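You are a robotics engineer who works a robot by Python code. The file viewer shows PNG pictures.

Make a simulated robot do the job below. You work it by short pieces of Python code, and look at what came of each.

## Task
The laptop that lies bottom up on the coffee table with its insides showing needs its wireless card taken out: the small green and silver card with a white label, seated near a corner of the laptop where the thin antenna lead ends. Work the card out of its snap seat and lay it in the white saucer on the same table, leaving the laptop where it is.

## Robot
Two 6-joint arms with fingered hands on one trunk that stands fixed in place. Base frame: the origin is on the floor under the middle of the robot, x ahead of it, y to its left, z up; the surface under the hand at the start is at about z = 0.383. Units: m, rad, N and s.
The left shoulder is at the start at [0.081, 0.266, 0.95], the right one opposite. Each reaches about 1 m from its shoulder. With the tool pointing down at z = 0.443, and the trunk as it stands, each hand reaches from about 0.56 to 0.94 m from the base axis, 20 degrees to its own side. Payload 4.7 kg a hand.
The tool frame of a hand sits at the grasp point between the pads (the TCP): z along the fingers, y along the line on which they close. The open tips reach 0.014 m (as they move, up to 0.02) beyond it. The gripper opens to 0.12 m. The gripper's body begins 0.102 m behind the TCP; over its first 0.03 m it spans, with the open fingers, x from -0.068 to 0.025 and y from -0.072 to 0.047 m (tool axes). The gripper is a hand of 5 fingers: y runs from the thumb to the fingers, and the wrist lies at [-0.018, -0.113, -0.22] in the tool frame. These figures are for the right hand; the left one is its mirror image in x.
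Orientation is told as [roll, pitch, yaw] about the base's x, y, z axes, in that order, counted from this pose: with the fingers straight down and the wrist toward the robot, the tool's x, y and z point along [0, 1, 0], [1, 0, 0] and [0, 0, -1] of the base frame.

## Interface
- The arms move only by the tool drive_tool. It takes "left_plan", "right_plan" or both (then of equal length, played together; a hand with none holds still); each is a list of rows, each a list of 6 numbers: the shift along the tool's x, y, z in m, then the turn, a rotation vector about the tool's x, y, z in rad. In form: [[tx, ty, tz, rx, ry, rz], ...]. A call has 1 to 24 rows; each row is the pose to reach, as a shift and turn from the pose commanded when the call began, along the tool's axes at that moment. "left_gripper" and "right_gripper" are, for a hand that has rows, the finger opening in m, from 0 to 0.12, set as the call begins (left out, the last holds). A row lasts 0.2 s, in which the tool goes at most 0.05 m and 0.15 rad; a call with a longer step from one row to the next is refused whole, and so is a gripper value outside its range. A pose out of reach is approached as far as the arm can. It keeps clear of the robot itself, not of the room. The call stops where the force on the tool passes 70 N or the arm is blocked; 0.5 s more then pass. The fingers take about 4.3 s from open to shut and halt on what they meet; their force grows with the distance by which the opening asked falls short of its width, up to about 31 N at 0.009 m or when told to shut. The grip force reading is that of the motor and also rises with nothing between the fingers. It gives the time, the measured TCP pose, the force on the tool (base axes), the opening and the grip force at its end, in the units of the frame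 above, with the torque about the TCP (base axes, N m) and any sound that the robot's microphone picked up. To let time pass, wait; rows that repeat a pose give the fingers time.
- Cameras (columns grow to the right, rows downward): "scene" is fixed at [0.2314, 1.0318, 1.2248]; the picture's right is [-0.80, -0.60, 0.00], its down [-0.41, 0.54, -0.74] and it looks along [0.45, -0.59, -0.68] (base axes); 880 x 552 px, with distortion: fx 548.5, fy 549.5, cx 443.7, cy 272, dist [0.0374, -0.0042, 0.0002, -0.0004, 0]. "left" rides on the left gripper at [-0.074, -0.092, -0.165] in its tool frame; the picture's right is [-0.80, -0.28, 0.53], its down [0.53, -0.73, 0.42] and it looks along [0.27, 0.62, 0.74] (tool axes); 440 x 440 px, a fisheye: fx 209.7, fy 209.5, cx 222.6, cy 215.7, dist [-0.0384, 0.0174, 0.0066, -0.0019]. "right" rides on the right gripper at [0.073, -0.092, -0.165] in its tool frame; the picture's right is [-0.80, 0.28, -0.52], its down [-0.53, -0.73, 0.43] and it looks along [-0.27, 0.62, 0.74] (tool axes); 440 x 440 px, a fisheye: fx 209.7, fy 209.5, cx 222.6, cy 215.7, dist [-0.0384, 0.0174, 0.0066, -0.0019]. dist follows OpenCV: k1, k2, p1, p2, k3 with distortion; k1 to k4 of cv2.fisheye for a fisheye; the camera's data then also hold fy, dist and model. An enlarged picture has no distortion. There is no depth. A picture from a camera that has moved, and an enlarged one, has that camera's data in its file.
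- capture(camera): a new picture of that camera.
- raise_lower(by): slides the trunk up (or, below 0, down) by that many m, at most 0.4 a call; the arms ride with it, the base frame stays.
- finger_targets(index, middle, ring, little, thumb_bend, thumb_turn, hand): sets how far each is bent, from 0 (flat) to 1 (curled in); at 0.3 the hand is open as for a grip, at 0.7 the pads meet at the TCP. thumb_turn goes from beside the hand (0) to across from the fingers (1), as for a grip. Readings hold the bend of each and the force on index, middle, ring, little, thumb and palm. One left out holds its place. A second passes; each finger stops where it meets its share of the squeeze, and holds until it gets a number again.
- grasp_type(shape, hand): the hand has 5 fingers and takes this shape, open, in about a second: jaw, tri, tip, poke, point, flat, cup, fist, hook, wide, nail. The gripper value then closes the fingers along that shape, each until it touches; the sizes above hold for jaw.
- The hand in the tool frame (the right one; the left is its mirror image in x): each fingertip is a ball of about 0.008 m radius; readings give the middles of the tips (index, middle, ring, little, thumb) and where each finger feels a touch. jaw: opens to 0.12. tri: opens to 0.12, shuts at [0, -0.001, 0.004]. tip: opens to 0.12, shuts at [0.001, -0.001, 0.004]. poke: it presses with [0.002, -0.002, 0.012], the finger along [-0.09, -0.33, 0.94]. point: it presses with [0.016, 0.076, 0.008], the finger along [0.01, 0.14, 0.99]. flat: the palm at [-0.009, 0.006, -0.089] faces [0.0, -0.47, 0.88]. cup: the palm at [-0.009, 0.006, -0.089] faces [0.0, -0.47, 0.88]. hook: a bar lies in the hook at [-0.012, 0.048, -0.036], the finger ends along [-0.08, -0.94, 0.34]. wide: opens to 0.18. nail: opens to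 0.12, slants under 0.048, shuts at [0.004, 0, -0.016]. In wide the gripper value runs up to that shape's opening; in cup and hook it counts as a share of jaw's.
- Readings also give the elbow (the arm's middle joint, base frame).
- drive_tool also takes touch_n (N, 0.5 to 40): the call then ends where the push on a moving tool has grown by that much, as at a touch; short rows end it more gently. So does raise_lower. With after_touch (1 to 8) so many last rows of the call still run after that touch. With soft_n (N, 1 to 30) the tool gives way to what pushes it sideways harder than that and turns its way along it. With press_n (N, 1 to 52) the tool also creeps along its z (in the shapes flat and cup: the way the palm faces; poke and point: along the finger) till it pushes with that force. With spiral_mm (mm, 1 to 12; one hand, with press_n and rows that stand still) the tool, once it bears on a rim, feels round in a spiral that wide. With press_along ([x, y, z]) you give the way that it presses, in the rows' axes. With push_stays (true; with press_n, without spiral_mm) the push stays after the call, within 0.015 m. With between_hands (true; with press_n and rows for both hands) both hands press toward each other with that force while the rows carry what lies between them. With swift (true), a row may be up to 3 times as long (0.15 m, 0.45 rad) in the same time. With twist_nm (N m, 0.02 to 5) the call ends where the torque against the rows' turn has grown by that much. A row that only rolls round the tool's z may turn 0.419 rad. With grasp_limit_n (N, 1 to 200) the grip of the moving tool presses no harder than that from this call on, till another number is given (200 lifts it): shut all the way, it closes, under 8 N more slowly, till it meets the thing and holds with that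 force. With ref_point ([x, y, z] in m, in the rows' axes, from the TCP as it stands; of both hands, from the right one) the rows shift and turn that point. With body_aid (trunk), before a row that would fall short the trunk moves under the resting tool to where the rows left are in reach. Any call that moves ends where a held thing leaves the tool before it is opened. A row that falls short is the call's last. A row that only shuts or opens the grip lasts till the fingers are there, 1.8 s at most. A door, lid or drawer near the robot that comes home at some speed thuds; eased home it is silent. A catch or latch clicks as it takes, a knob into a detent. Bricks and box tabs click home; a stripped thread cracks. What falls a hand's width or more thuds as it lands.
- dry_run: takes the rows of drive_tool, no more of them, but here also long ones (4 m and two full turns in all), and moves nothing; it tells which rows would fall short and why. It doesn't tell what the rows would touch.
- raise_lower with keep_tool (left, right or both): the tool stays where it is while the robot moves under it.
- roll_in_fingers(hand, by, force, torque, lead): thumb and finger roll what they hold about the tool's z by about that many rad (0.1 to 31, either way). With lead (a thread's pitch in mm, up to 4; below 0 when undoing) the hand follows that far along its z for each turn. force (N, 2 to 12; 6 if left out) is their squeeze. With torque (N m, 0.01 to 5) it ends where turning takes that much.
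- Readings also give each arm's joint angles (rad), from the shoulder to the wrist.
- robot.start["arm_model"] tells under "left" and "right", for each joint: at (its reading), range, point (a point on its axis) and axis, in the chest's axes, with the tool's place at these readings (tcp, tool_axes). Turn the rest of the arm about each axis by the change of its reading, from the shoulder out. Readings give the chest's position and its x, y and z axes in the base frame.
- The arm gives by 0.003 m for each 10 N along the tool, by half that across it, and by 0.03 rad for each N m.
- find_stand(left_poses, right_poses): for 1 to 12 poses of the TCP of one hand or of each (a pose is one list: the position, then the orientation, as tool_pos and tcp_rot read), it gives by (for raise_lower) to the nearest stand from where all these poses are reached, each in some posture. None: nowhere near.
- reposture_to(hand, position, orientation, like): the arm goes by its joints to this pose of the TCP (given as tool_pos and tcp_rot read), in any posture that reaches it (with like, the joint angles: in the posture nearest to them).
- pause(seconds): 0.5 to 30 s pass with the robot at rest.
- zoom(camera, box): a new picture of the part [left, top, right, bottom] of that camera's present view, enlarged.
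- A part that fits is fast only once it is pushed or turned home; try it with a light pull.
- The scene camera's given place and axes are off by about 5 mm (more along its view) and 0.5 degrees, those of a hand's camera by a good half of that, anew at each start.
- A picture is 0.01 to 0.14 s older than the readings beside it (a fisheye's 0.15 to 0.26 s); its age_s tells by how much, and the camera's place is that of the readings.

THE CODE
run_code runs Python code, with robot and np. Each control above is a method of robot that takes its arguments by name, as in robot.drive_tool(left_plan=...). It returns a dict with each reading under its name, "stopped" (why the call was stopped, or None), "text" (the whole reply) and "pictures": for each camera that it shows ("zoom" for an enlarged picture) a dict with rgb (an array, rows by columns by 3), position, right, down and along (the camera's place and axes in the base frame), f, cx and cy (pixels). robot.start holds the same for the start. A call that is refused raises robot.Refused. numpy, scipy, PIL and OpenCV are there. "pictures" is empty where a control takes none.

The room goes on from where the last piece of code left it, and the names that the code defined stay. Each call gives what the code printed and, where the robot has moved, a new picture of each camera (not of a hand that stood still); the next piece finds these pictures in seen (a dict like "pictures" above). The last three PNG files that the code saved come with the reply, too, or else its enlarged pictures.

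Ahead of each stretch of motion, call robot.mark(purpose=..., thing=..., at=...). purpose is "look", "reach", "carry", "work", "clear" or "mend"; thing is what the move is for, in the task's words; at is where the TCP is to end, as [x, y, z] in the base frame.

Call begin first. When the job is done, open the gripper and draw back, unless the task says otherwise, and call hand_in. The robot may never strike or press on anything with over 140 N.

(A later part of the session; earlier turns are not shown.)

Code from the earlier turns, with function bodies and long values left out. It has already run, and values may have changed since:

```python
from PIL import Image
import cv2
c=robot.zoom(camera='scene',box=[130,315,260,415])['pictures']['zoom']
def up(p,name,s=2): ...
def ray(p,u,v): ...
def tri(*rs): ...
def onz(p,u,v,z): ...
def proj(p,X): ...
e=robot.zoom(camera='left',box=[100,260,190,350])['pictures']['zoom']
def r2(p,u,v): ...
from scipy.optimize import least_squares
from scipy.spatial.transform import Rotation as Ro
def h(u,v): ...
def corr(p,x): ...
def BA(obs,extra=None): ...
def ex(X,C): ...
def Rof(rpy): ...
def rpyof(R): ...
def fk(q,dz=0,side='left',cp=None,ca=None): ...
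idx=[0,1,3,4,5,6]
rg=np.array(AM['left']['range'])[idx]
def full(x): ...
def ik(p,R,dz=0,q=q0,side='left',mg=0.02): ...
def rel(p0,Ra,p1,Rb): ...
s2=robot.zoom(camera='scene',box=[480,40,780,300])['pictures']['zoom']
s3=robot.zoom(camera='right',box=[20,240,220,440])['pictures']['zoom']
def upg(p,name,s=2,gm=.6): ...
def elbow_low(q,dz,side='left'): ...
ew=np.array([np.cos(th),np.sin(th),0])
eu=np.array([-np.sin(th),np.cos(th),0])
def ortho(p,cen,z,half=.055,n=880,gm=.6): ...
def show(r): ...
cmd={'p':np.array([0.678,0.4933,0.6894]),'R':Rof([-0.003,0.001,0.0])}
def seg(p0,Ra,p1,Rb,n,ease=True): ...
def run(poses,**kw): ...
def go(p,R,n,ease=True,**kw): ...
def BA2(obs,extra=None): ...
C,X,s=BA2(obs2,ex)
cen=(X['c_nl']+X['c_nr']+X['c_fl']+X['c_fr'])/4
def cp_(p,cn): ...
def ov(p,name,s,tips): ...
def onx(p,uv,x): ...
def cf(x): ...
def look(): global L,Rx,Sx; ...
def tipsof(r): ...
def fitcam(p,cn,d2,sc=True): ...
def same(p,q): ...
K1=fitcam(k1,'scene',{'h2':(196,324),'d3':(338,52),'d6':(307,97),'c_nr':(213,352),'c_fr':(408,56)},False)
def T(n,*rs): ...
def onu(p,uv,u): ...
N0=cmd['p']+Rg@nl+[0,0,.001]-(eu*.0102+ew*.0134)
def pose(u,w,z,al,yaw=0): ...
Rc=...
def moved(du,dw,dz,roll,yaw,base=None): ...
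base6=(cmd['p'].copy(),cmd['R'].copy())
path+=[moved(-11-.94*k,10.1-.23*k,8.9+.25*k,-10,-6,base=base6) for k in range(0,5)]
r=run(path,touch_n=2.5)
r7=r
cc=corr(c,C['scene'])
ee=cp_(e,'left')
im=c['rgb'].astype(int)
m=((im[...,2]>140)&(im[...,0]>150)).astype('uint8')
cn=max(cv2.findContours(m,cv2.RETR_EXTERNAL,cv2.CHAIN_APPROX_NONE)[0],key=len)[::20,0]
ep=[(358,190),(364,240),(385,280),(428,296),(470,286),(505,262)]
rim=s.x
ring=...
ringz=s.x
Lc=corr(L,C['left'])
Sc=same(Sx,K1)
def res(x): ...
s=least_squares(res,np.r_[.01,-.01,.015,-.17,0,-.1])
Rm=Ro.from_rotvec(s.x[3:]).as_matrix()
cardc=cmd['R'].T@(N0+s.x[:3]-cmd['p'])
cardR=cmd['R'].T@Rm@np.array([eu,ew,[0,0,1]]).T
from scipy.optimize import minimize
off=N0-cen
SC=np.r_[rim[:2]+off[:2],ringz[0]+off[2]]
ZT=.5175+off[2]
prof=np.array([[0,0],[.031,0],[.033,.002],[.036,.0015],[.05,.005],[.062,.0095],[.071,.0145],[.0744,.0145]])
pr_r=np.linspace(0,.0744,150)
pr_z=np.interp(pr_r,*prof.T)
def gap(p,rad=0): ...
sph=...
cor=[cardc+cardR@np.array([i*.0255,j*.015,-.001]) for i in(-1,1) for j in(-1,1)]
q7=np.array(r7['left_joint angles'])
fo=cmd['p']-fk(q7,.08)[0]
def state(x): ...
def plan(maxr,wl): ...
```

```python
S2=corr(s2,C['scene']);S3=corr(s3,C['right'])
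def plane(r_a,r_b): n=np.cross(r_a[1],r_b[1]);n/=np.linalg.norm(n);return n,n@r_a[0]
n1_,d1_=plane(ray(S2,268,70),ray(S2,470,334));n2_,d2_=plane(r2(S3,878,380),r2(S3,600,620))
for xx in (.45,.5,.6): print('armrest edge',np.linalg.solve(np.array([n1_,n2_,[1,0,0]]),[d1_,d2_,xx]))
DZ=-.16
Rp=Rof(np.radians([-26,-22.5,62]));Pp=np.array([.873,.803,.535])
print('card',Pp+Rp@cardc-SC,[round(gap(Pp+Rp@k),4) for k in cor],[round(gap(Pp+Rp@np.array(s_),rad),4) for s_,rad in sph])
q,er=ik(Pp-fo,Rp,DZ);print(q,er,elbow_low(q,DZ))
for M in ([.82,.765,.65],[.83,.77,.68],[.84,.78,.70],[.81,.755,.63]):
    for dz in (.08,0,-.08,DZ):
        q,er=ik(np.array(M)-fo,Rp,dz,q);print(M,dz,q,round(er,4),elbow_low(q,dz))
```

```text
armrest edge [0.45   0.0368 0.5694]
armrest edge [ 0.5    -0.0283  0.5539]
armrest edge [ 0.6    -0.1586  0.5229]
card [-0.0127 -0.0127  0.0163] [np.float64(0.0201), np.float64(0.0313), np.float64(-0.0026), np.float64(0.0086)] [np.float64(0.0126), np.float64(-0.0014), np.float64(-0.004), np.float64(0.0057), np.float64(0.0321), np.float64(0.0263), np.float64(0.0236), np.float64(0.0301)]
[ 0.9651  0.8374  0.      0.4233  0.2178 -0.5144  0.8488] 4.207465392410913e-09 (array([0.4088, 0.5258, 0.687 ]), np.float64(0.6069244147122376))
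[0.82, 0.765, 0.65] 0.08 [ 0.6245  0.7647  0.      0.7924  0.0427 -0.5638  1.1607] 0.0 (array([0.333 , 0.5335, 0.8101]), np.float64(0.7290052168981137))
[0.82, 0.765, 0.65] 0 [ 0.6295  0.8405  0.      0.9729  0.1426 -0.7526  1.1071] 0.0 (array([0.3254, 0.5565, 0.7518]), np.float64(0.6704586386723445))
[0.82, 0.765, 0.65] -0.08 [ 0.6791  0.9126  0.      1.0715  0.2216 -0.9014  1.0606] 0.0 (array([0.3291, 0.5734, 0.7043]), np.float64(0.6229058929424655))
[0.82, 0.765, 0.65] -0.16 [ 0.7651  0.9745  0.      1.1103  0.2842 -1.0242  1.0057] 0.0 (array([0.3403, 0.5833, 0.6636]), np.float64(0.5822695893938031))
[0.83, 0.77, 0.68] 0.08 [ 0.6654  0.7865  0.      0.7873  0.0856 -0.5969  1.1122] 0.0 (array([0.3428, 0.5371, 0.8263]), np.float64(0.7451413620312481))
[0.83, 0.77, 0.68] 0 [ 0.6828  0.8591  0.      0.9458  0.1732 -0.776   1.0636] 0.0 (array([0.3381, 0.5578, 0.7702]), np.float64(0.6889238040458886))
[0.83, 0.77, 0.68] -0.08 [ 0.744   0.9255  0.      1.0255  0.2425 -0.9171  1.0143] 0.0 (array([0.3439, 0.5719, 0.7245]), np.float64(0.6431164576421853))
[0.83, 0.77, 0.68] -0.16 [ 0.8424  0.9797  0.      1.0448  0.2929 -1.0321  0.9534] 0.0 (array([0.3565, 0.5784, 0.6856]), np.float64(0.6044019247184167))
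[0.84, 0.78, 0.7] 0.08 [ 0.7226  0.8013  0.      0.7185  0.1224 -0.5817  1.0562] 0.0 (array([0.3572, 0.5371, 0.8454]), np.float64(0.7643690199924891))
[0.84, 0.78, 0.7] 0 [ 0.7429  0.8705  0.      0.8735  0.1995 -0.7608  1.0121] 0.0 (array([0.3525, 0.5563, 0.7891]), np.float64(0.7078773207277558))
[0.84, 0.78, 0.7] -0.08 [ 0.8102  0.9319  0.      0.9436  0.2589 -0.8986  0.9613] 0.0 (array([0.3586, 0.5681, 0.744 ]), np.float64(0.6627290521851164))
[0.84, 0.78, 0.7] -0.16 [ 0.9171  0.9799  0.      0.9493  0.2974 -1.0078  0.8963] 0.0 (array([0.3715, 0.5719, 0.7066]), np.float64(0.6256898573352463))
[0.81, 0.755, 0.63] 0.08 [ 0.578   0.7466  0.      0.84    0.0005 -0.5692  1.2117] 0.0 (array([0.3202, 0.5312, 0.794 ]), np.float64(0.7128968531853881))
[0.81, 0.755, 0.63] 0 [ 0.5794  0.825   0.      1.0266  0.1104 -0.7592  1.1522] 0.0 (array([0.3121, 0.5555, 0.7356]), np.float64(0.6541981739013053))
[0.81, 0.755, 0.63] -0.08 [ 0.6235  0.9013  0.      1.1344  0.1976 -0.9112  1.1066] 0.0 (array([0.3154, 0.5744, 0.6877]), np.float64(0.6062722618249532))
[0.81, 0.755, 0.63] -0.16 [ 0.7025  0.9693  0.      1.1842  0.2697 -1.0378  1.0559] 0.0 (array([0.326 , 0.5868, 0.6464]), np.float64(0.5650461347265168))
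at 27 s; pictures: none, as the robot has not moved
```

```python
DZ=-.155;Pp=np.array([.875,.806,.538])
q,er=ik(Pp-fo,Rp,DZ);print(q,er,elbow_low(q,DZ))
Pt=Pp+[0,0,.08-DZ];p0=cmd['p'].copy();Ra=cmd['R'].copy()
c1=p0+[0,0,.12];c2=Pt+[-.09,-.15,-.02];rv=Ro.from_matrix(Ra.T@Rp).as_rotvec();path=[]
for i in range(1,23):
    s_=i/22;s_=s_*s_*(3-2*s_)
    path.append(((1-s_)**3*p0+3*(1-s_)**2*s_*c1+3*(1-s_)*s_**2*c2+s_**3*Pt,Ra@Ro.from_rotvec(rv*(s_*s_*(3-2*s_))).as_matrix()))
q=q7;lows=[]
for p,R in path:
    q,er=ik(p-fo,R,.08,q);lows.append((round(er,4),round(elbow_low(q,.08)[1],3),round(q[3],2),round(q[5],2)))
print(np.array(lows).T)
dr=robot.dry_run(left_plan=[rel(cmd['p'],cmd['R'],p,R) for p,R in path]);print(dr['text'])
if 'every row is in reach' in dr['text']:
    robot.mark(purpose='carry',thing='wireless card',at=[float(x) for x in Pp])
    r=run(path)
```

```text
[ 1.008   0.8342  0.      0.3294  0.2295 -0.46    0.8112] 2.8410958241604005e-10 (array([0.4174, 0.5204, 0.7054]), np.float64(0.6256167342004693))
[[ 0.     0.     0.     0.     0.     0.     0.     0.     0.     0.
   0.     0.     0.     0.     0.     0.     0.     0.     0.     0.
   0.     0.   ]
 [ 0.627  0.629  0.632  0.636  0.641  0.647  0.655  0.663  0.672  0.682
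   0.691  0.702  0.712  0.723  0.736  0.75   0.767  0.785  0.805  0.827
   0.849  0.861]
 [ 1.44   1.45   1.47   1.49   1.52   1.54   1.56   1.56   1.56   1.55
   1.51   1.47   1.4    1.31   1.21   1.1    0.97   0.83   0.69   0.54
   0.4    0.33 ]
 [-1.03  -1.04  -1.06  -1.07  -1.09  -1.1   -1.1   -1.09  -1.08  -1.07
  -1.05  -1.03  -1.    -0.97  -0.92  -0.87  -0.81  -0.73  -0.66  -0.58
  -0.5   -0.46 ]]
every row is in reach
left fingertips at the last pose, as now bent (base frame): [[0.878, 0.822, 0.793], [0.828, 0.804, 0.824], [0.808, 0.813, 0.822], [0.794, 0.819, 0.821], [0.859, 0.787, 0.779]]
stopped: stopped in row 10 (left hand): the held thing left the tool; the commanded pose is now the measured one
time_s: 29.2
left_tool_pos: [0.744, 0.5525, 0.6749]
left_tcp_rot: [-0.245, -0.234, 0.481]
left_contact_force: [0.7, -0.1, -0.3]
left_ft_torque: [-0.06, 0.0, -0.03]
left_gripper_width: 0.0056
left_grip_force: 0.0
left_shape: nail
left_bend: [0.74, 0.93, 0.95, 0.96, 0.5, 1.0]
left_finger forces: [0.0, 0.0, 0.1, 0.0, 0.0, 0.1]
left_fingertips: [[-0.0039, 0.0124, -0.0148], [0.0097, -0.0055, -0.0578], [0.0295, -0.0085, -0.0656], [0.0431, -0.0104, -0.0741], [-0.0033, -0.0116, -0.016]]
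left_joint angles: [0.391, 0.77, 0.0, 1.56, 0.476, -1.073, 0.674]
left_elbow: [0.2515, 0.552, 0.7635]
left joints allow a turn about the tool's z of: [1.92, -2.618]
trunk travel left (down, up): [-0.504, 0.436]
chest position: [0.0047, 0.0011, 1.0274]
heard: thud
stopped in row 10 (left hand): the held thing left the tool; the commanded pose is now the measured one
at 29 s; pictures: scene, left
```

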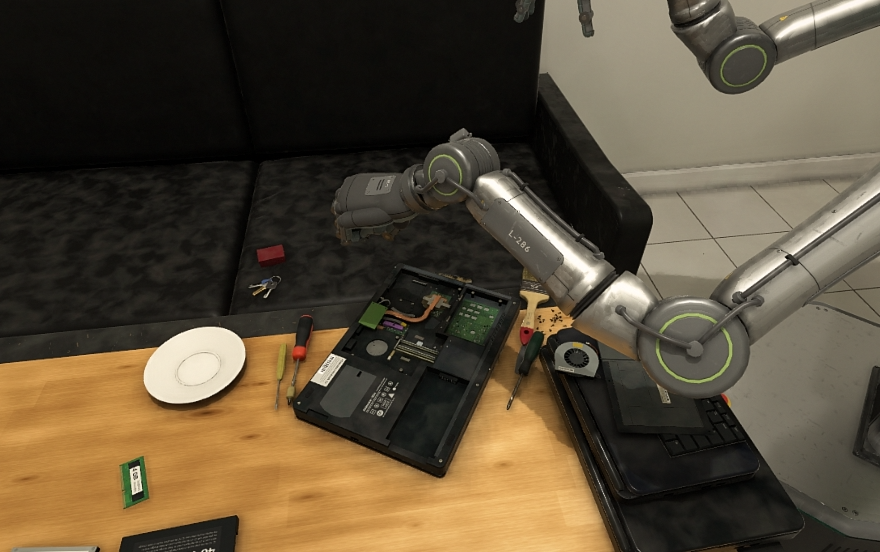

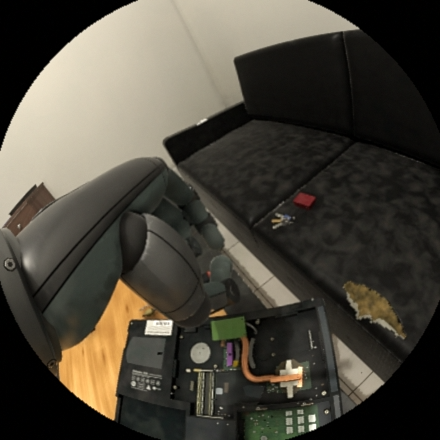

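```python
r8=r
k1=robot.zoom(camera='scene',box=[345,293,405,340])['pictures']['zoom']
k2=robot.zoom(camera='left',box=[198,298,260,360])['pictures']['zoom']
k3=robot.zoom(camera='right',box=[0,160,25,195])['pictures']['zoom']
upg(k1,'k1.png',1);upg(k2,'k2.png');upg(k3,'k3.png')
```

```text
at 29 s; pictures: k1.png, k2.png, k3.png
```

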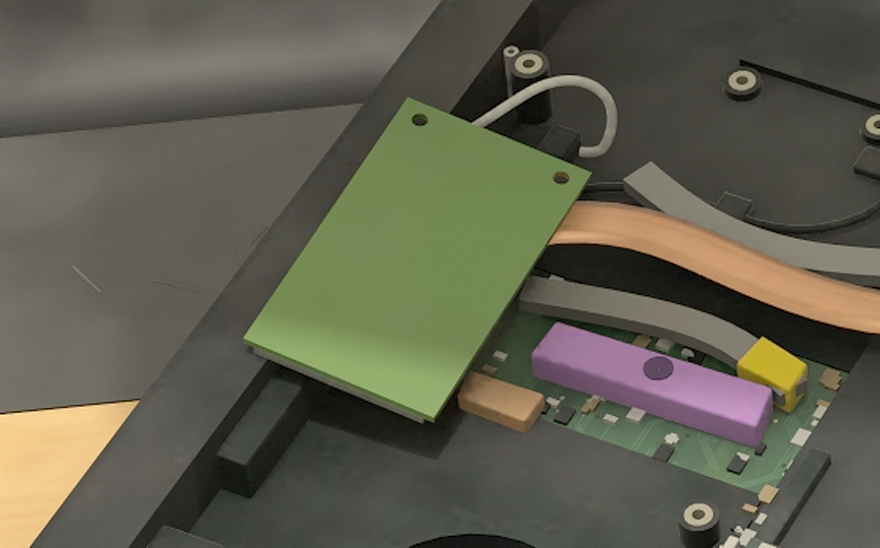

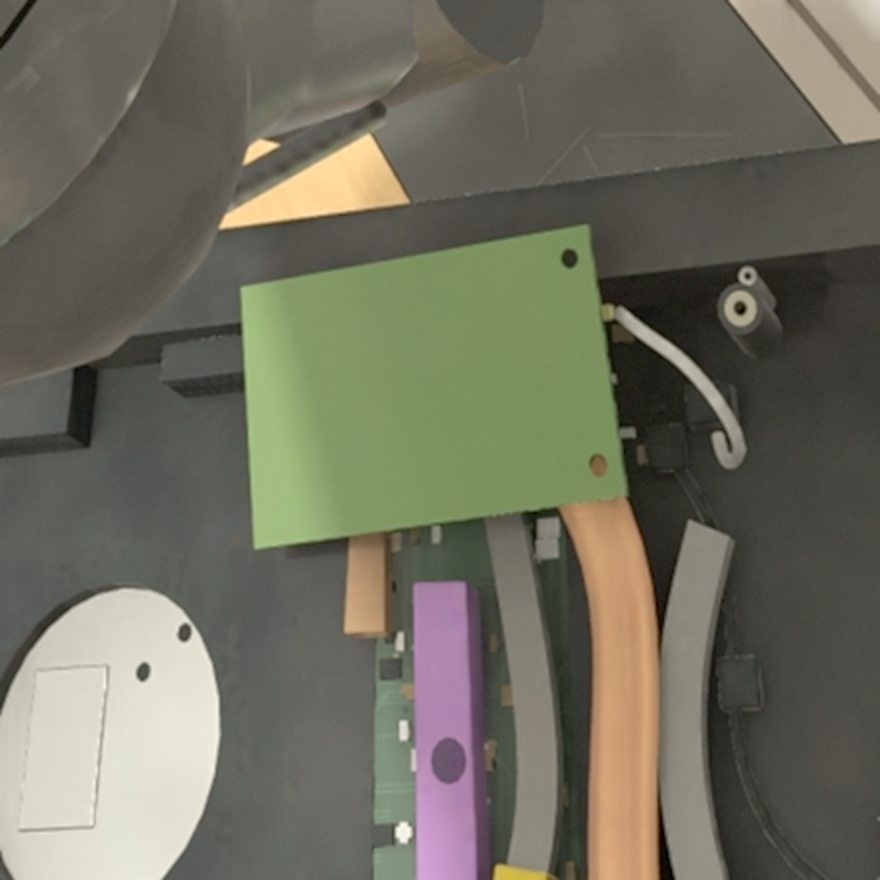

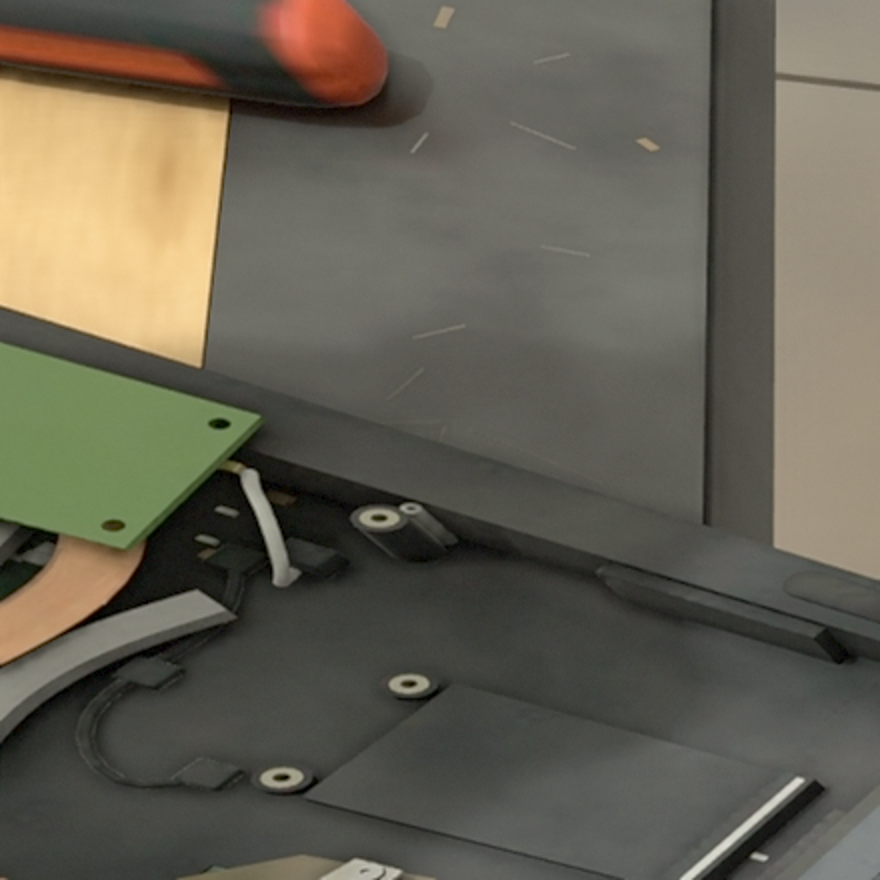

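```python
A1=same(k1,K1);A3=same(k3,Rc);A2=corr(k2,C['left'])
print('post check',proj(A1,X['post']),proj(A2,X['post'])*2,proj(A3,X['post'])*2)
Q={}
Q['hf']=T('hole far corner',ray(A1,408,97),r2(A2,588,225),r2(A3,261,415))
Q['hn']=T('hole near corner',ray(A1,591,172),r2(A2,626,496),r2(A3,123,547))
Q['sf']=T('silver far',ray(A1,243,339),r2(A2,241,287))
Q['sn']=T('silver near',ray(A1,434,416),r2(A2,254,548))
T('post',ray(A1,529,63),r2(A2,741,308),r2(A3,379,518))
T('hole',ray(A1,420,120),r2(A3,219,424));T('hole',ray(A1,561,178),r2(A3,113,525))
T('purple dot',ray(A1,657,368),r2(A2,449,760));T('purple corner',ray(A1,557,323),r2(A2,468,582))
T('orange',ray(A1,527,415),r2(A2,345,632));T('gray strip',ray(A1,651,161),r2(A2,733,539),r2(A3,235,614))
T('post2',ray(A1,699,514),r2(A2,403,832))
w1=robot.zoom(camera='left',box=[175,280,285,390])['pictures']['zoom'];w2=robot.zoom(camera='scene',box=[290,270,440,380])['pictures']['zoom']
Image.fromarray(ortho(same(w1,A2),cen+eu*.08+ew*.04,cen[2]+.009,half=.07)).save('o1.png')
Image.fromarray(ortho(same(w2,A1),cen+eu*.08+ew*.04,cen[2]+.009,half=.07)).save('o2.png')
```

```text
post check [528.8477  60.9106] [747.0646 294.6945] [383.2697 518.8889]
hole far corner [57.9358 47.4477 13.0826] [0.05 0.85 0.86]
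hole near corner [56.507  17.9421  8.1659] [0.32 1.04 0.75]
silver far [108.7933  45.2295  12.242 ] [0.56 0.56]
silver near [106.9696  15.8011   7.4452] [0.74 0.74]
post [39.8533 37.2869  7.4568] [0.25 0.82 0.6 ]
hole [60.5993 44.271  12.3333] [0.28 0.28]
hole [59.4879 21.784   8.4719] [0.19 0.19]
purple dot [82.2357 -6.1939  2.4575] [0.61 0.61]
purple corner [79.7797 11.4248  1.7209] [0.49 0.49]
orange [96.5968  7.3412  1.0339] [0.48 0.48]
gray strip [45.1798 14.2978  1.0565] [0.49 1.04 0.64]
post2 [ 92.8852 -13.709  -12.8575] [2.92 2.92]
at 29 s; pictures: o1.png, o2.png
```

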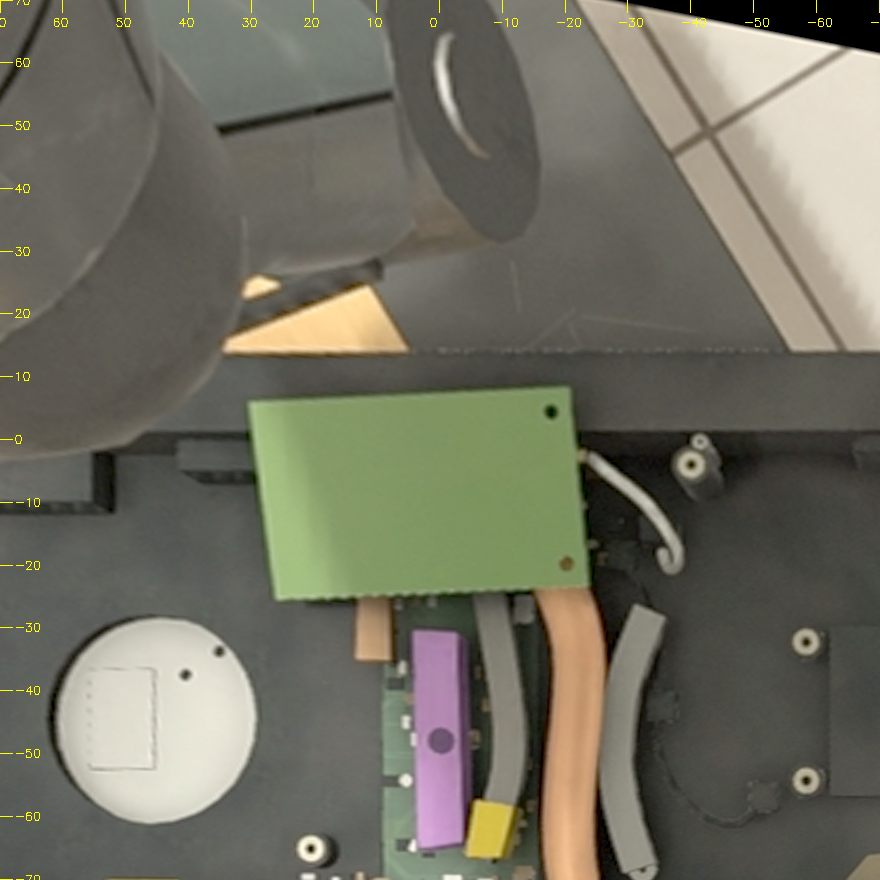

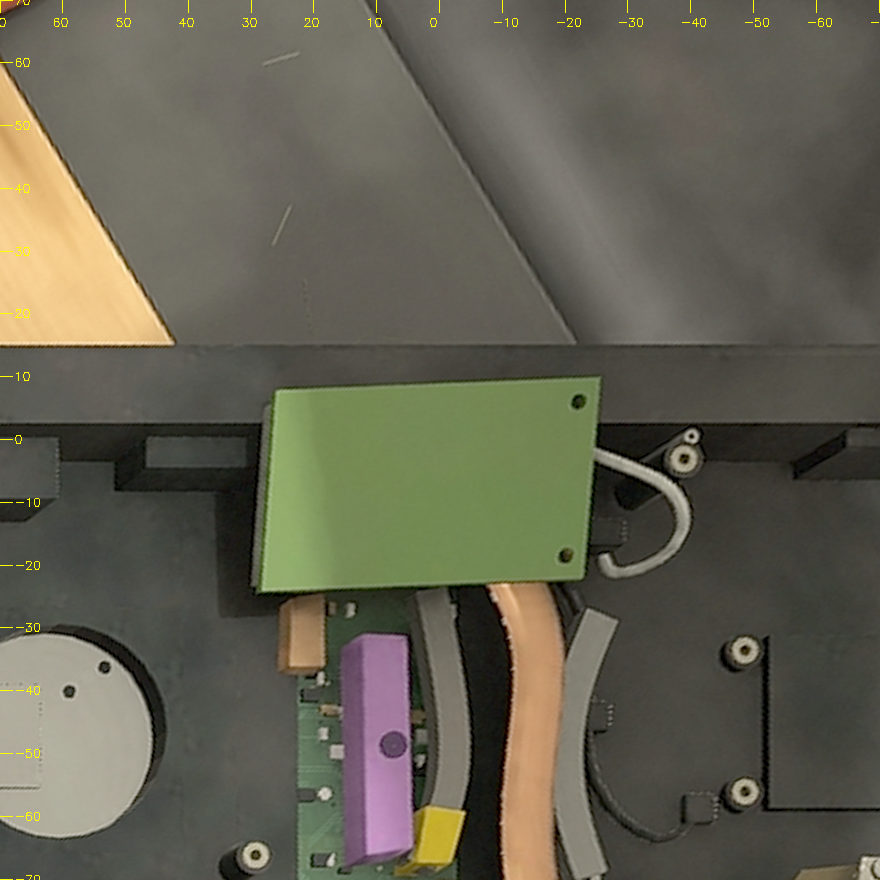

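```python
def W(u,w,z): return N0+(eu*u+ew*w+np.array([0,0,z]))/1000
R2=Rof([0,0,np.radians(15)])
robot.mark(purpose='mend',thing='wireless card',at=[float(x) for x in W(82,46,14)])
r=robot.grasp_type(shape='tri',hand='left');show(r)
tp=np.array(r['left_fingertips']);xt=tp[4,0]
Hp=W(83-xt*1000,38,32)
q,er=ik(Hp-fo-[0,0,.02],R2,.08);print(elbow_low(q,.08))
r=go(Hp,R2,13,left_gripper=.054)
def look2():
    global L,Sx,Rx
    L=robot.zoom(camera='left',box=[185,205,295,315])['pictures']['zoom']
    Sx=robot.zoom(camera='scene',box=[320,270,420,345])['pictures']['zoom']
    Rx=robot.zoom(camera='right',box=[0,155,25,195])['pictures']['zoom']
    upg(L,'h1.png');upg(Sx,'h2.png',1);upg(Rx,'h3.png')
look2()
```

```text
stopped: None
time_s: 30.2
left_tool_pos: [0.7439, 0.5525, 0.6748]
left_tcp_rot: [-0.244, -0.236, 0.481]
left_contact_force: [-0.3, 0.8, -0.5]
left_ft_torque: [0.01, -0.02, -0.01]
left_gripper_width: 0.1109
left_grip_force: 0.0
left_shape: tri
left_bend: [0.32, 0.37, 0.95, 0.96, 0.32, 0.97]
left_finger forces: [0.0, 0.0, 0.0, 0.1, 0.1, 0.1]
left_fingertips: [[-0.0103, 0.0639, 0.005], [0.0107, 0.0574, 0.0052], [0.0294, -0.009, -0.0664], [0.0431, -0.0104, -0.0741], [-0.0014, -0.0643, 0.0042]]
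left_joint angles: [0.389, 0.77, 0.0, 1.562, 0.473, -1.072, 0.674]
left_elbow: [0.2526, 0.5498, 0.7602]
trunk travel left (down, up): [-0.504, 0.436]
chest position: [0.0047, 0.0011, 1.0274]
(array([0.2727, 0.5266, 0.7501]), np.float64(0.6689753128629421))
stopped: None
time_s: 33.5
left_tool_pos: [0.7128, 0.5938, 0.5649]
left_tcp_rot: [0.0, 0.0, 0.263]
left_contact_force: [1.2, -0.6, -0.7]
left_ft_torque: [0.0, 0.0, 0.01]
left_gripper_width: 0.0544
left_grip_force: 0.1
left_shape: tri
left_bend: [0.52, 0.52, 0.95, 0.96, 0.52, 1.0]
left_finger forces: [0.0, 0.0, 0.0, 0.0, 0.0, 0.1]
left_fingertips: [[-0.0111, 0.0347, 0.0058], [0.0103, 0.0363, 0.0033], [0.0303, -0.0078, -0.065], [0.0431, -0.0104, -0.0741], [0.0005, -0.0358, 0.0039]]
left_joint angles: [0.431, 0.723, 0.0, 1.267, 0.56, -1.11, 0.206]
left_elbow: [0.2702, 0.5351, 0.7563]
left joints allow a turn about the tool's z of: [1.047, -1.92]
trunk travel left (down, up): [-0.504, 0.436]
chest position: [0.0047, 0.0012, 1.0274]
at 33 s; pictures: scene, left, h1.png, h2.png, h3.png
```

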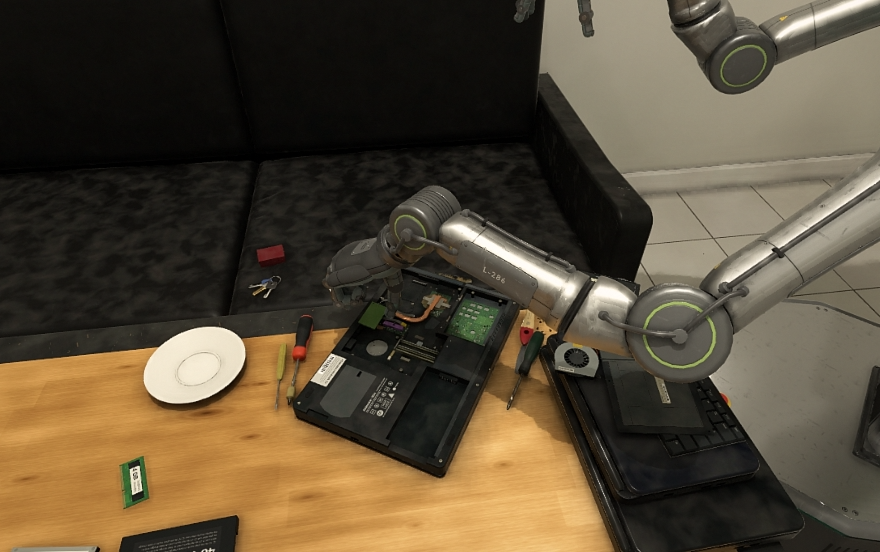

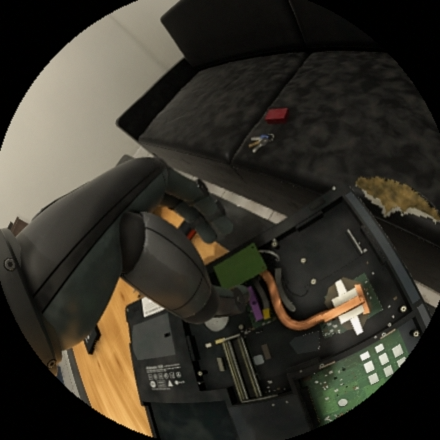

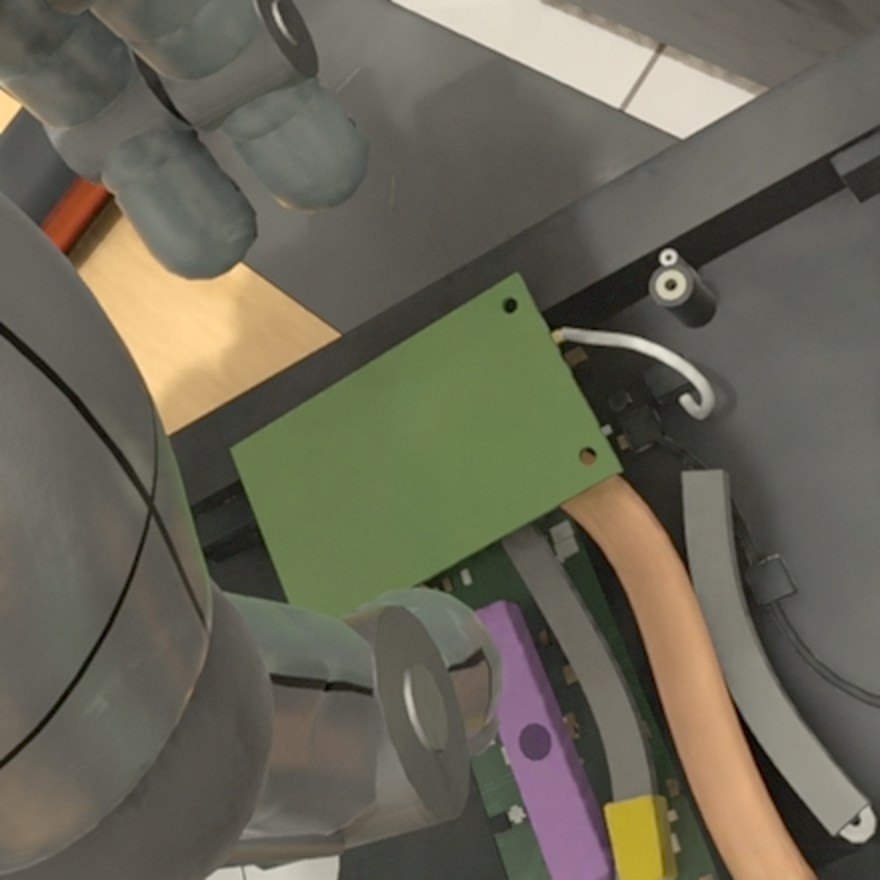

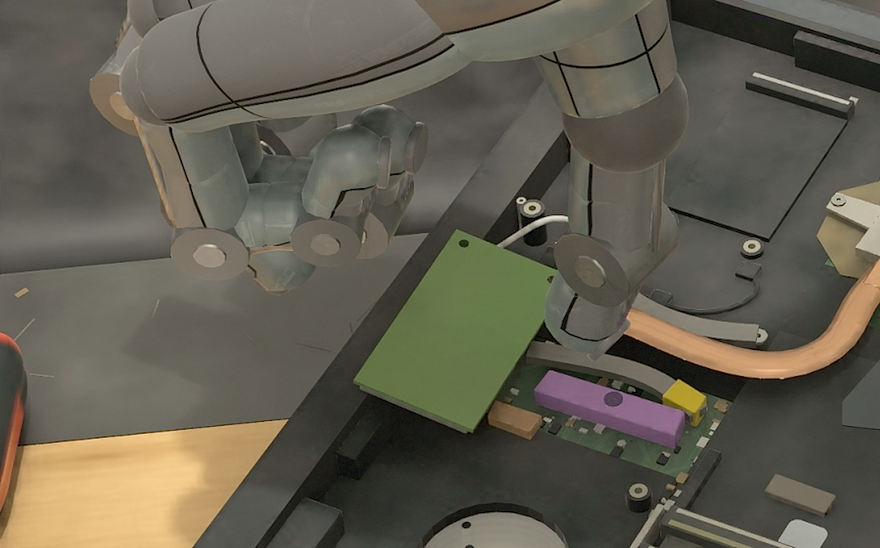

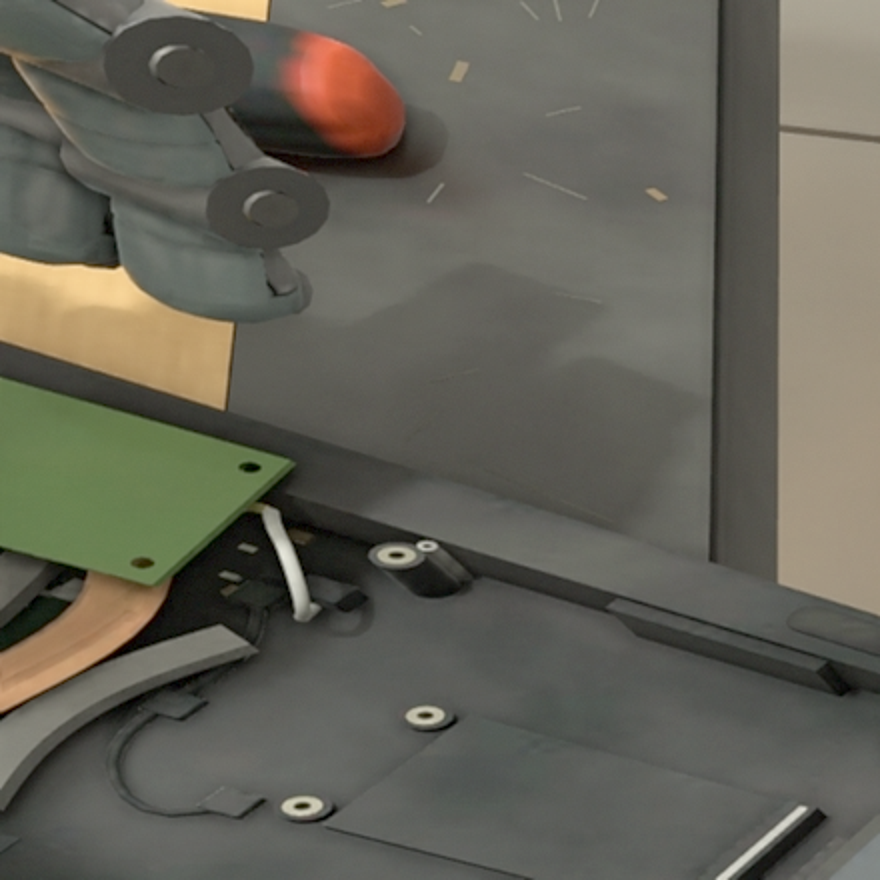

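```python
r9=r
Sc=same(Sx,K1);Rc=same(Rx,Rc)
X['pdot']=tri(ray(A1,657,368),r2(A2,449,760))[0]
X['qh1']=tri(ray(A1,420,120),r2(A3,219,424))[0];X['qh2']=tri(ray(A1,561,178),r2(A3,113,525))[0]
X['qhf']=tri(ray(A1,408,97),r2(A3,261,415))[0];X['qhn']=tri(ray(A1,591,172),r2(A3,123,547))[0]
Lc=fitcam(L,'left',{'post':(671,285),'qh1':(510,305),'qh2':(587,456),'qhf':(517,272),'qhn':(622,469)})
print(cf(X['qhf']),cf(X['qhn']))
X['qsf']=T('sf',r2(Lc,231,448),ray(Sc,354,381));X['pdot']=T('pdot',r2(Lc,535,741),ray(Sc,613,398))
T('idx DIP hub',r2(Lc,287,22),r2(Rc,268,207));T('idx ball',r2(Lc,316,158),r2(Rc,212,280))
T('mid ball',r2(Lc,203,226),ray(Sc,280,257))
for u in (80,82,84,86): print(onu(Sc,(581,316),u),onu(Lc,h(430,655),u))
tips9=[t-off for t in tipsof(r)]+[np.array(r['left_tool_pos'])+R2@np.array(r['left_fingertips'][1])-off]
print([cf(t) for t in tips9],cmd['p'])
ov(Lc,'h1.png',2,tips9);ov(Sc,'h2.png',1,tips9);ov(Rc,'h3.png',2,tips9)
```

```text
left shift [-1.333  -1.2081  3.3933] [-0.0012  0.0002 -0.0011] 13.630093658813387
[57.7605 47.9001 13.0933] [56.3498 18.5188  8.112 ]
sf [108.7042  45.9064  12.3205] [0.28 0.28]
pdot [82.2046 -5.8599  2.6968] [0.17 0.17]
idx DIP hub [64.6711 81.0173 46.1308] [0.39 0.39]
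idx ball [74.3361 71.9124 28.1656] [0.22 0.22]
mid ball [94.8316 71.4189 28.8542] [0.39 0.39]
[80.      2.238  24.3359] [80.      0.2484 31.4691]
[82.      1.0232 26.7958] [82.      1.7153 26.8209]
[84.     -0.1916 29.2557] [84.      3.1822 22.1727]
[86.     -1.4064 31.7156] [86.      4.6491 17.5246]
[array([74.0429, 73.528 , 26.2   ]), array([83.9555,  2.771 , 28.1   ]), array([95.4318, 74.6297, 28.7   ])] [0.7122 0.5938 0.5649]
at 33 s; pictures: h1.png, h2.png, h3.png
```

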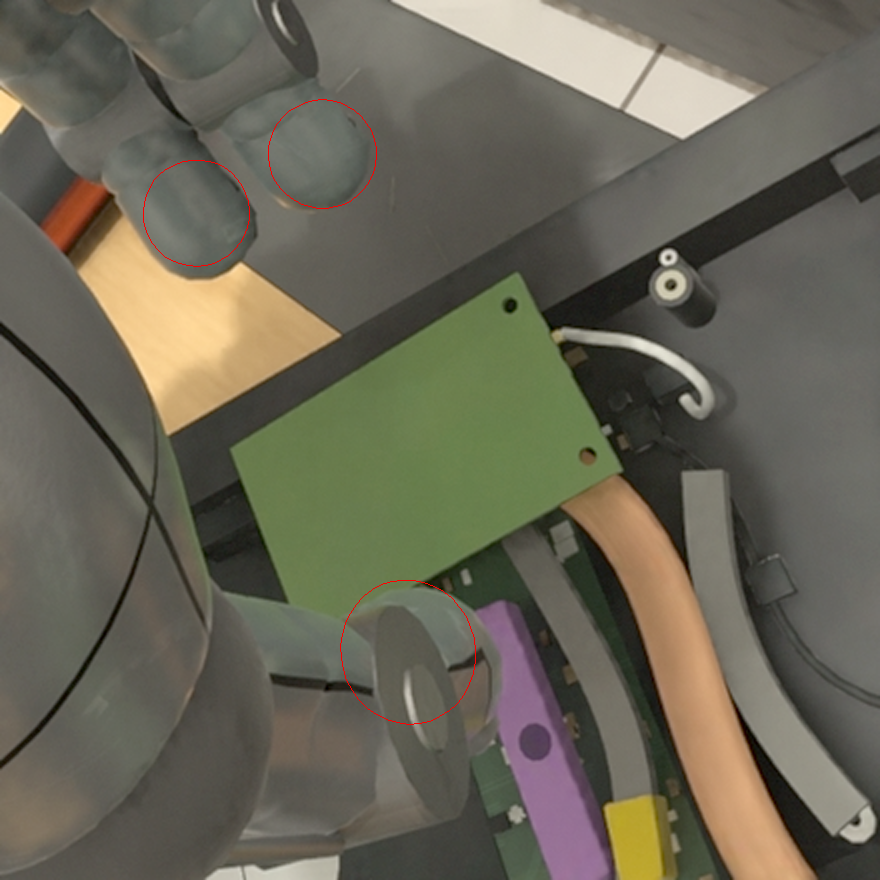

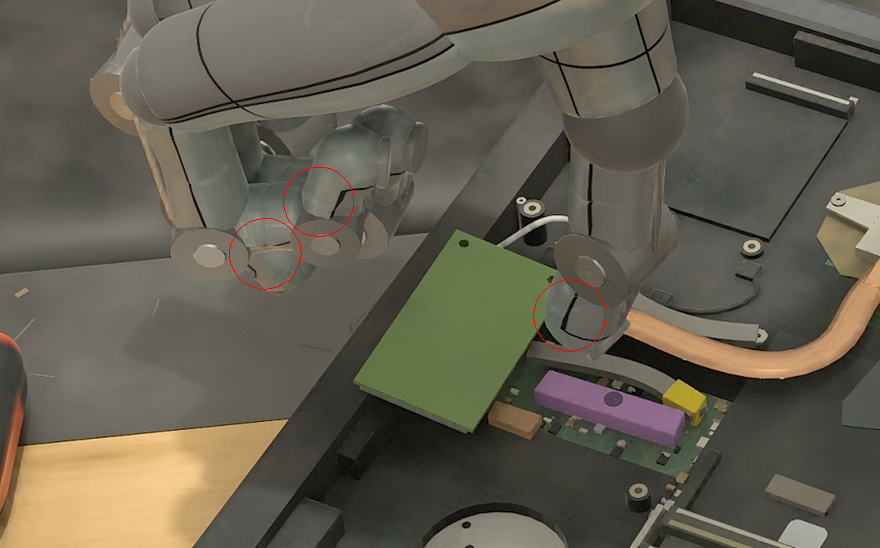

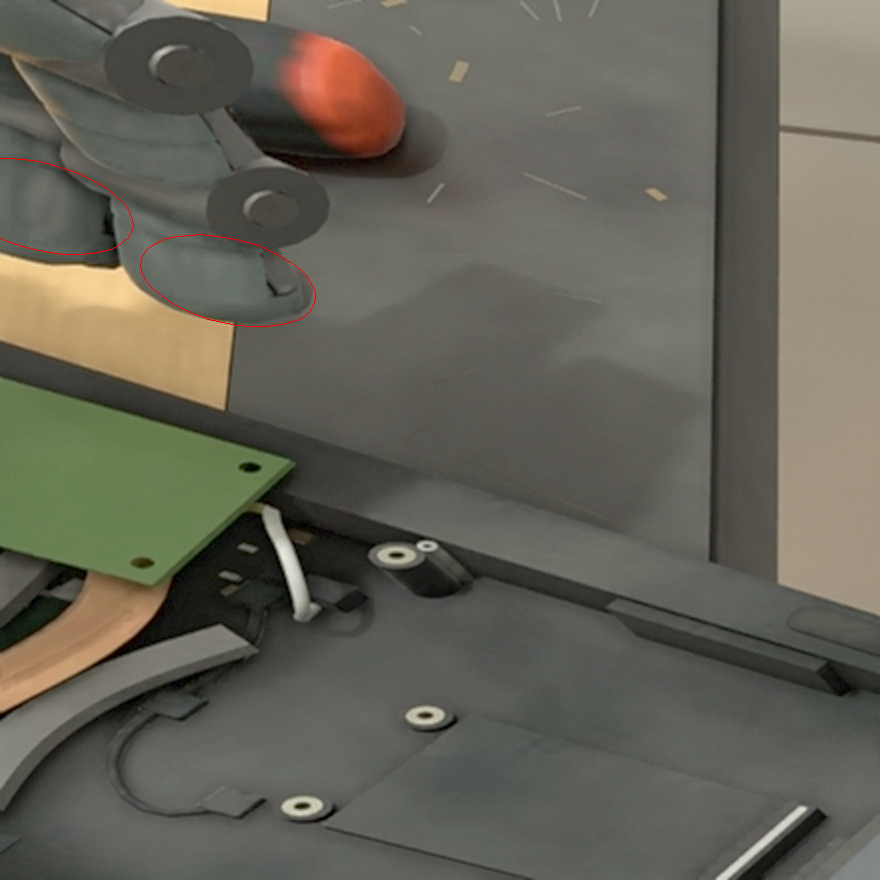

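```python
B9=cmd['p'].copy()
def TH(u,w,z): return (B9+(eu*(u-82)+ew*(w-1.4)+np.array([0,0,z-27]))/1000,R2)  # by thumb ball centre
path=[TH(82.3,2.5,23),TH(82.7,4,19),TH(83,5.5,15.5),TH(83,6,13.5)]+[TH(83,6,z) for z in np.arange(12.7,8.6,-.7)]
r=run(path,touch_n=1.5);look2()
```

```text
stopped: stopped in row 10 (left hand): the force on the tool changed by as much as was asked; the commanded pose now lies on the row's line, as far along as the tool got
time_s: 36.5
left_tool_pos: [0.7162, 0.5967, 0.5487]
left_tcp_rot: [0.002, 0.0, 0.263]
left_contact_force: [1.3, 1.0, 0.0]
left_ft_torque: [-0.02, 0.0, -0.02]
left_gripper_width: 0.0549
left_grip_force: 0.1
left_shape: tri
left_bend: [0.52, 0.52, 0.95, 0.96, 0.52, 1.0]
left_finger forces: [0.0, 0.0, 0.1, 0.1, 0.4, 0.1]
left_fingertips: [[-0.0111, 0.0347, 0.0058], [0.0103, 0.0363, 0.0033], [0.0303, -0.0078, -0.065], [0.0431, -0.0104, -0.0741], [0.0002, -0.0372, 0.0026]]
left_joint angles: [0.438, 0.705, 0.0, 1.21, 0.555, -1.068, 0.18]
left_elbow: [0.2744, 0.5269, 0.752]
left joints allow a turn about the tool's z of: [1.047, -1.745]
trunk travel left (down, up): [-0.504, 0.436]
chest position: [0.0047, 0.0011, 1.0274]
stopped in row 10 (left hand): the force on the tool changed by as much as was asked; the commanded pose now lies on the row's line, as far along as the tool got
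at 36 s; pictures: scene, left, h1.png, h2.png, h3.png
```

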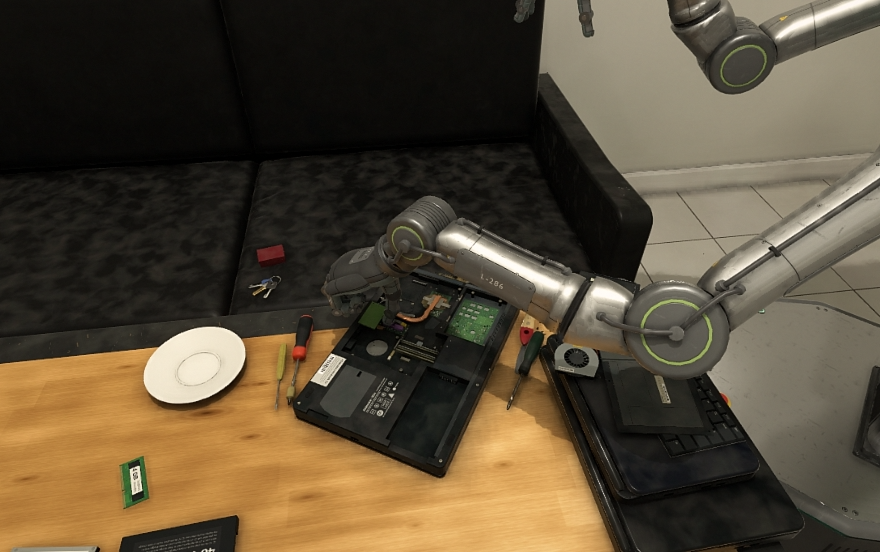

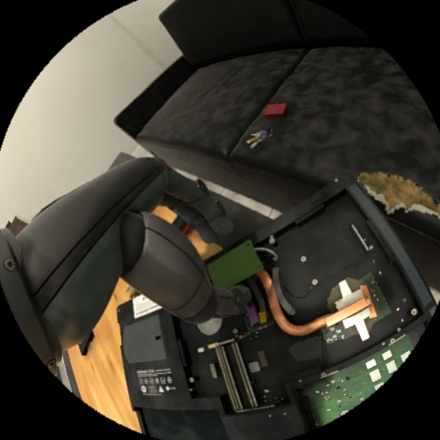

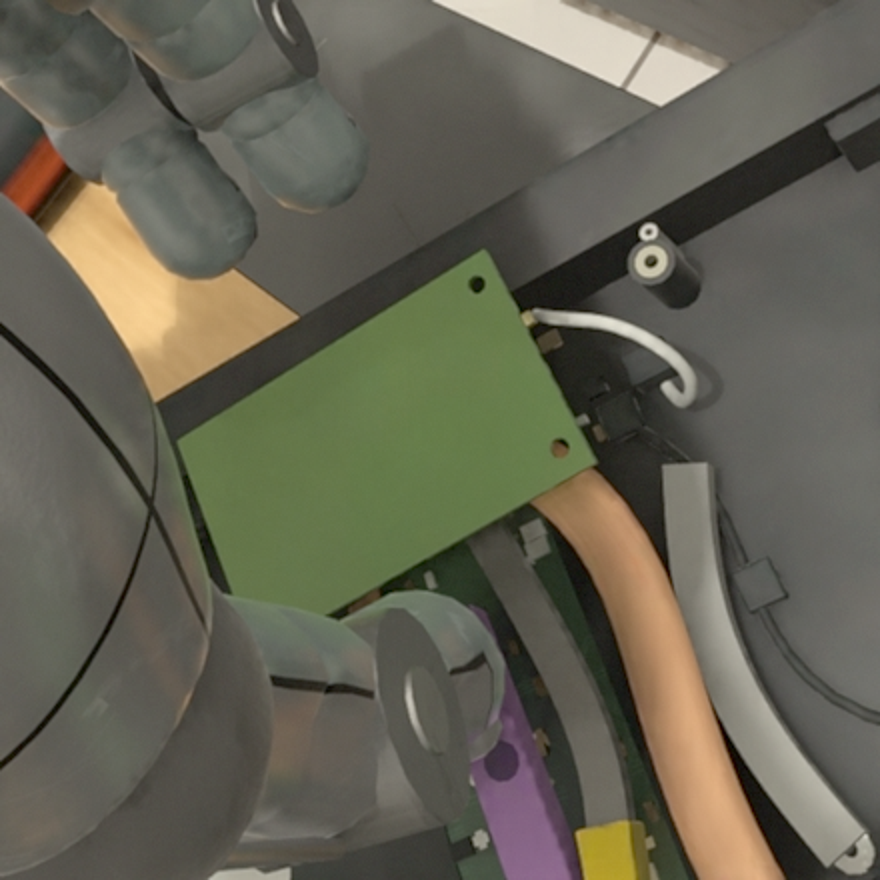

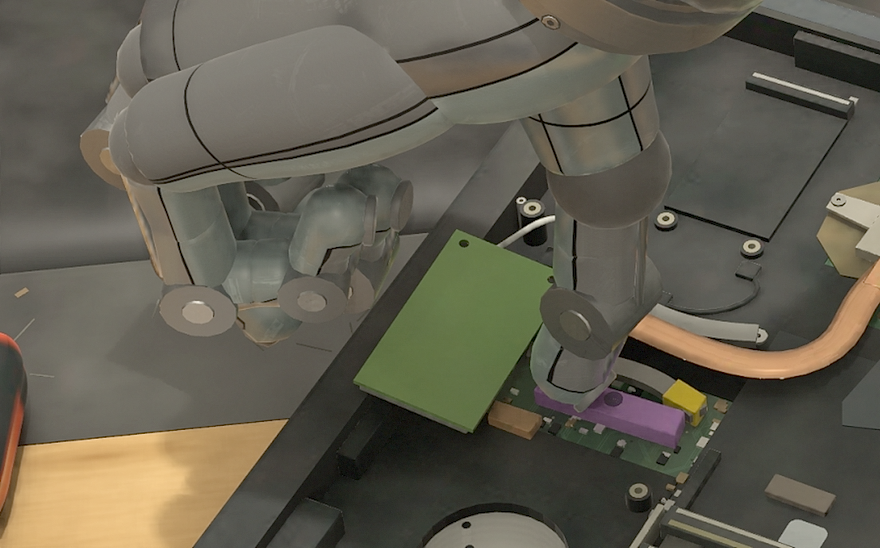

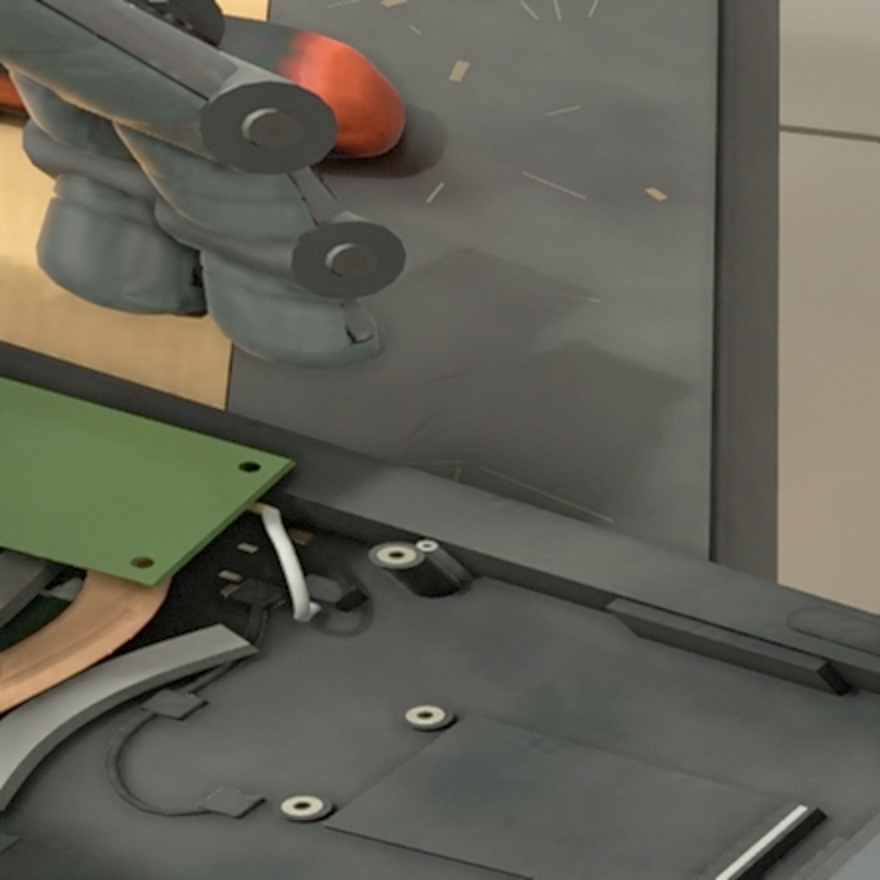

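```python
cmd['p'],cmd['R']=TH(83,6,10.7)
robot.mark(purpose='mend',thing='wireless card',at=[float(x) for x in TH(83,24,12)[0]])
path=[TH(83,w_,z_) for w_,z_ in ((7,11.3),(9,11.3),(11,11.3),(13,11.3),(15,11.3),(17,11.3),(19,11.3),(21,11.4),(22.5,11.6),(24,11.9))]
r=run(path,touch_n=3);look2()
```

```text
stopped: None
time_s: 39.0
left_tool_pos: [0.7331, 0.6002, 0.5483]
left_tcp_rot: [0.0, 0.0, 0.263]
left_contact_force: [-0.9, 0.5, 0.1]
left_ft_torque: [-0.01, -0.03, 0.02]
left_gripper_width: 0.0547
left_grip_force: 0.1
left_shape: tri
left_bend: [0.52, 0.52, 0.95, 0.96, 0.52, 1.0]
left_finger forces: [0.0, 0.0, 0.0, 0.1, 0.2, 0.1]
left_fingertips: [[-0.0111, 0.0347, 0.0058], [0.0103, 0.0363, 0.0033], [0.0303, -0.0078, -0.065], [0.0431, -0.0104, -0.0741], [-0.0004, -0.0358, 0.003]]
left_joint angles: [0.49, 0.696, 0.0, 1.126, 0.557, -1.044, 0.143]
left_elbow: [0.2924, 0.5236, 0.7638]
left joints allow a turn about the tool's z of: [0.873, -1.571]
trunk travel left (down, up): [-0.504, 0.436]
chest position: [0.0048, 0.0011, 1.0274]
at 39 s; pictures: scene, left, h1.png, h2.png, h3.png
```

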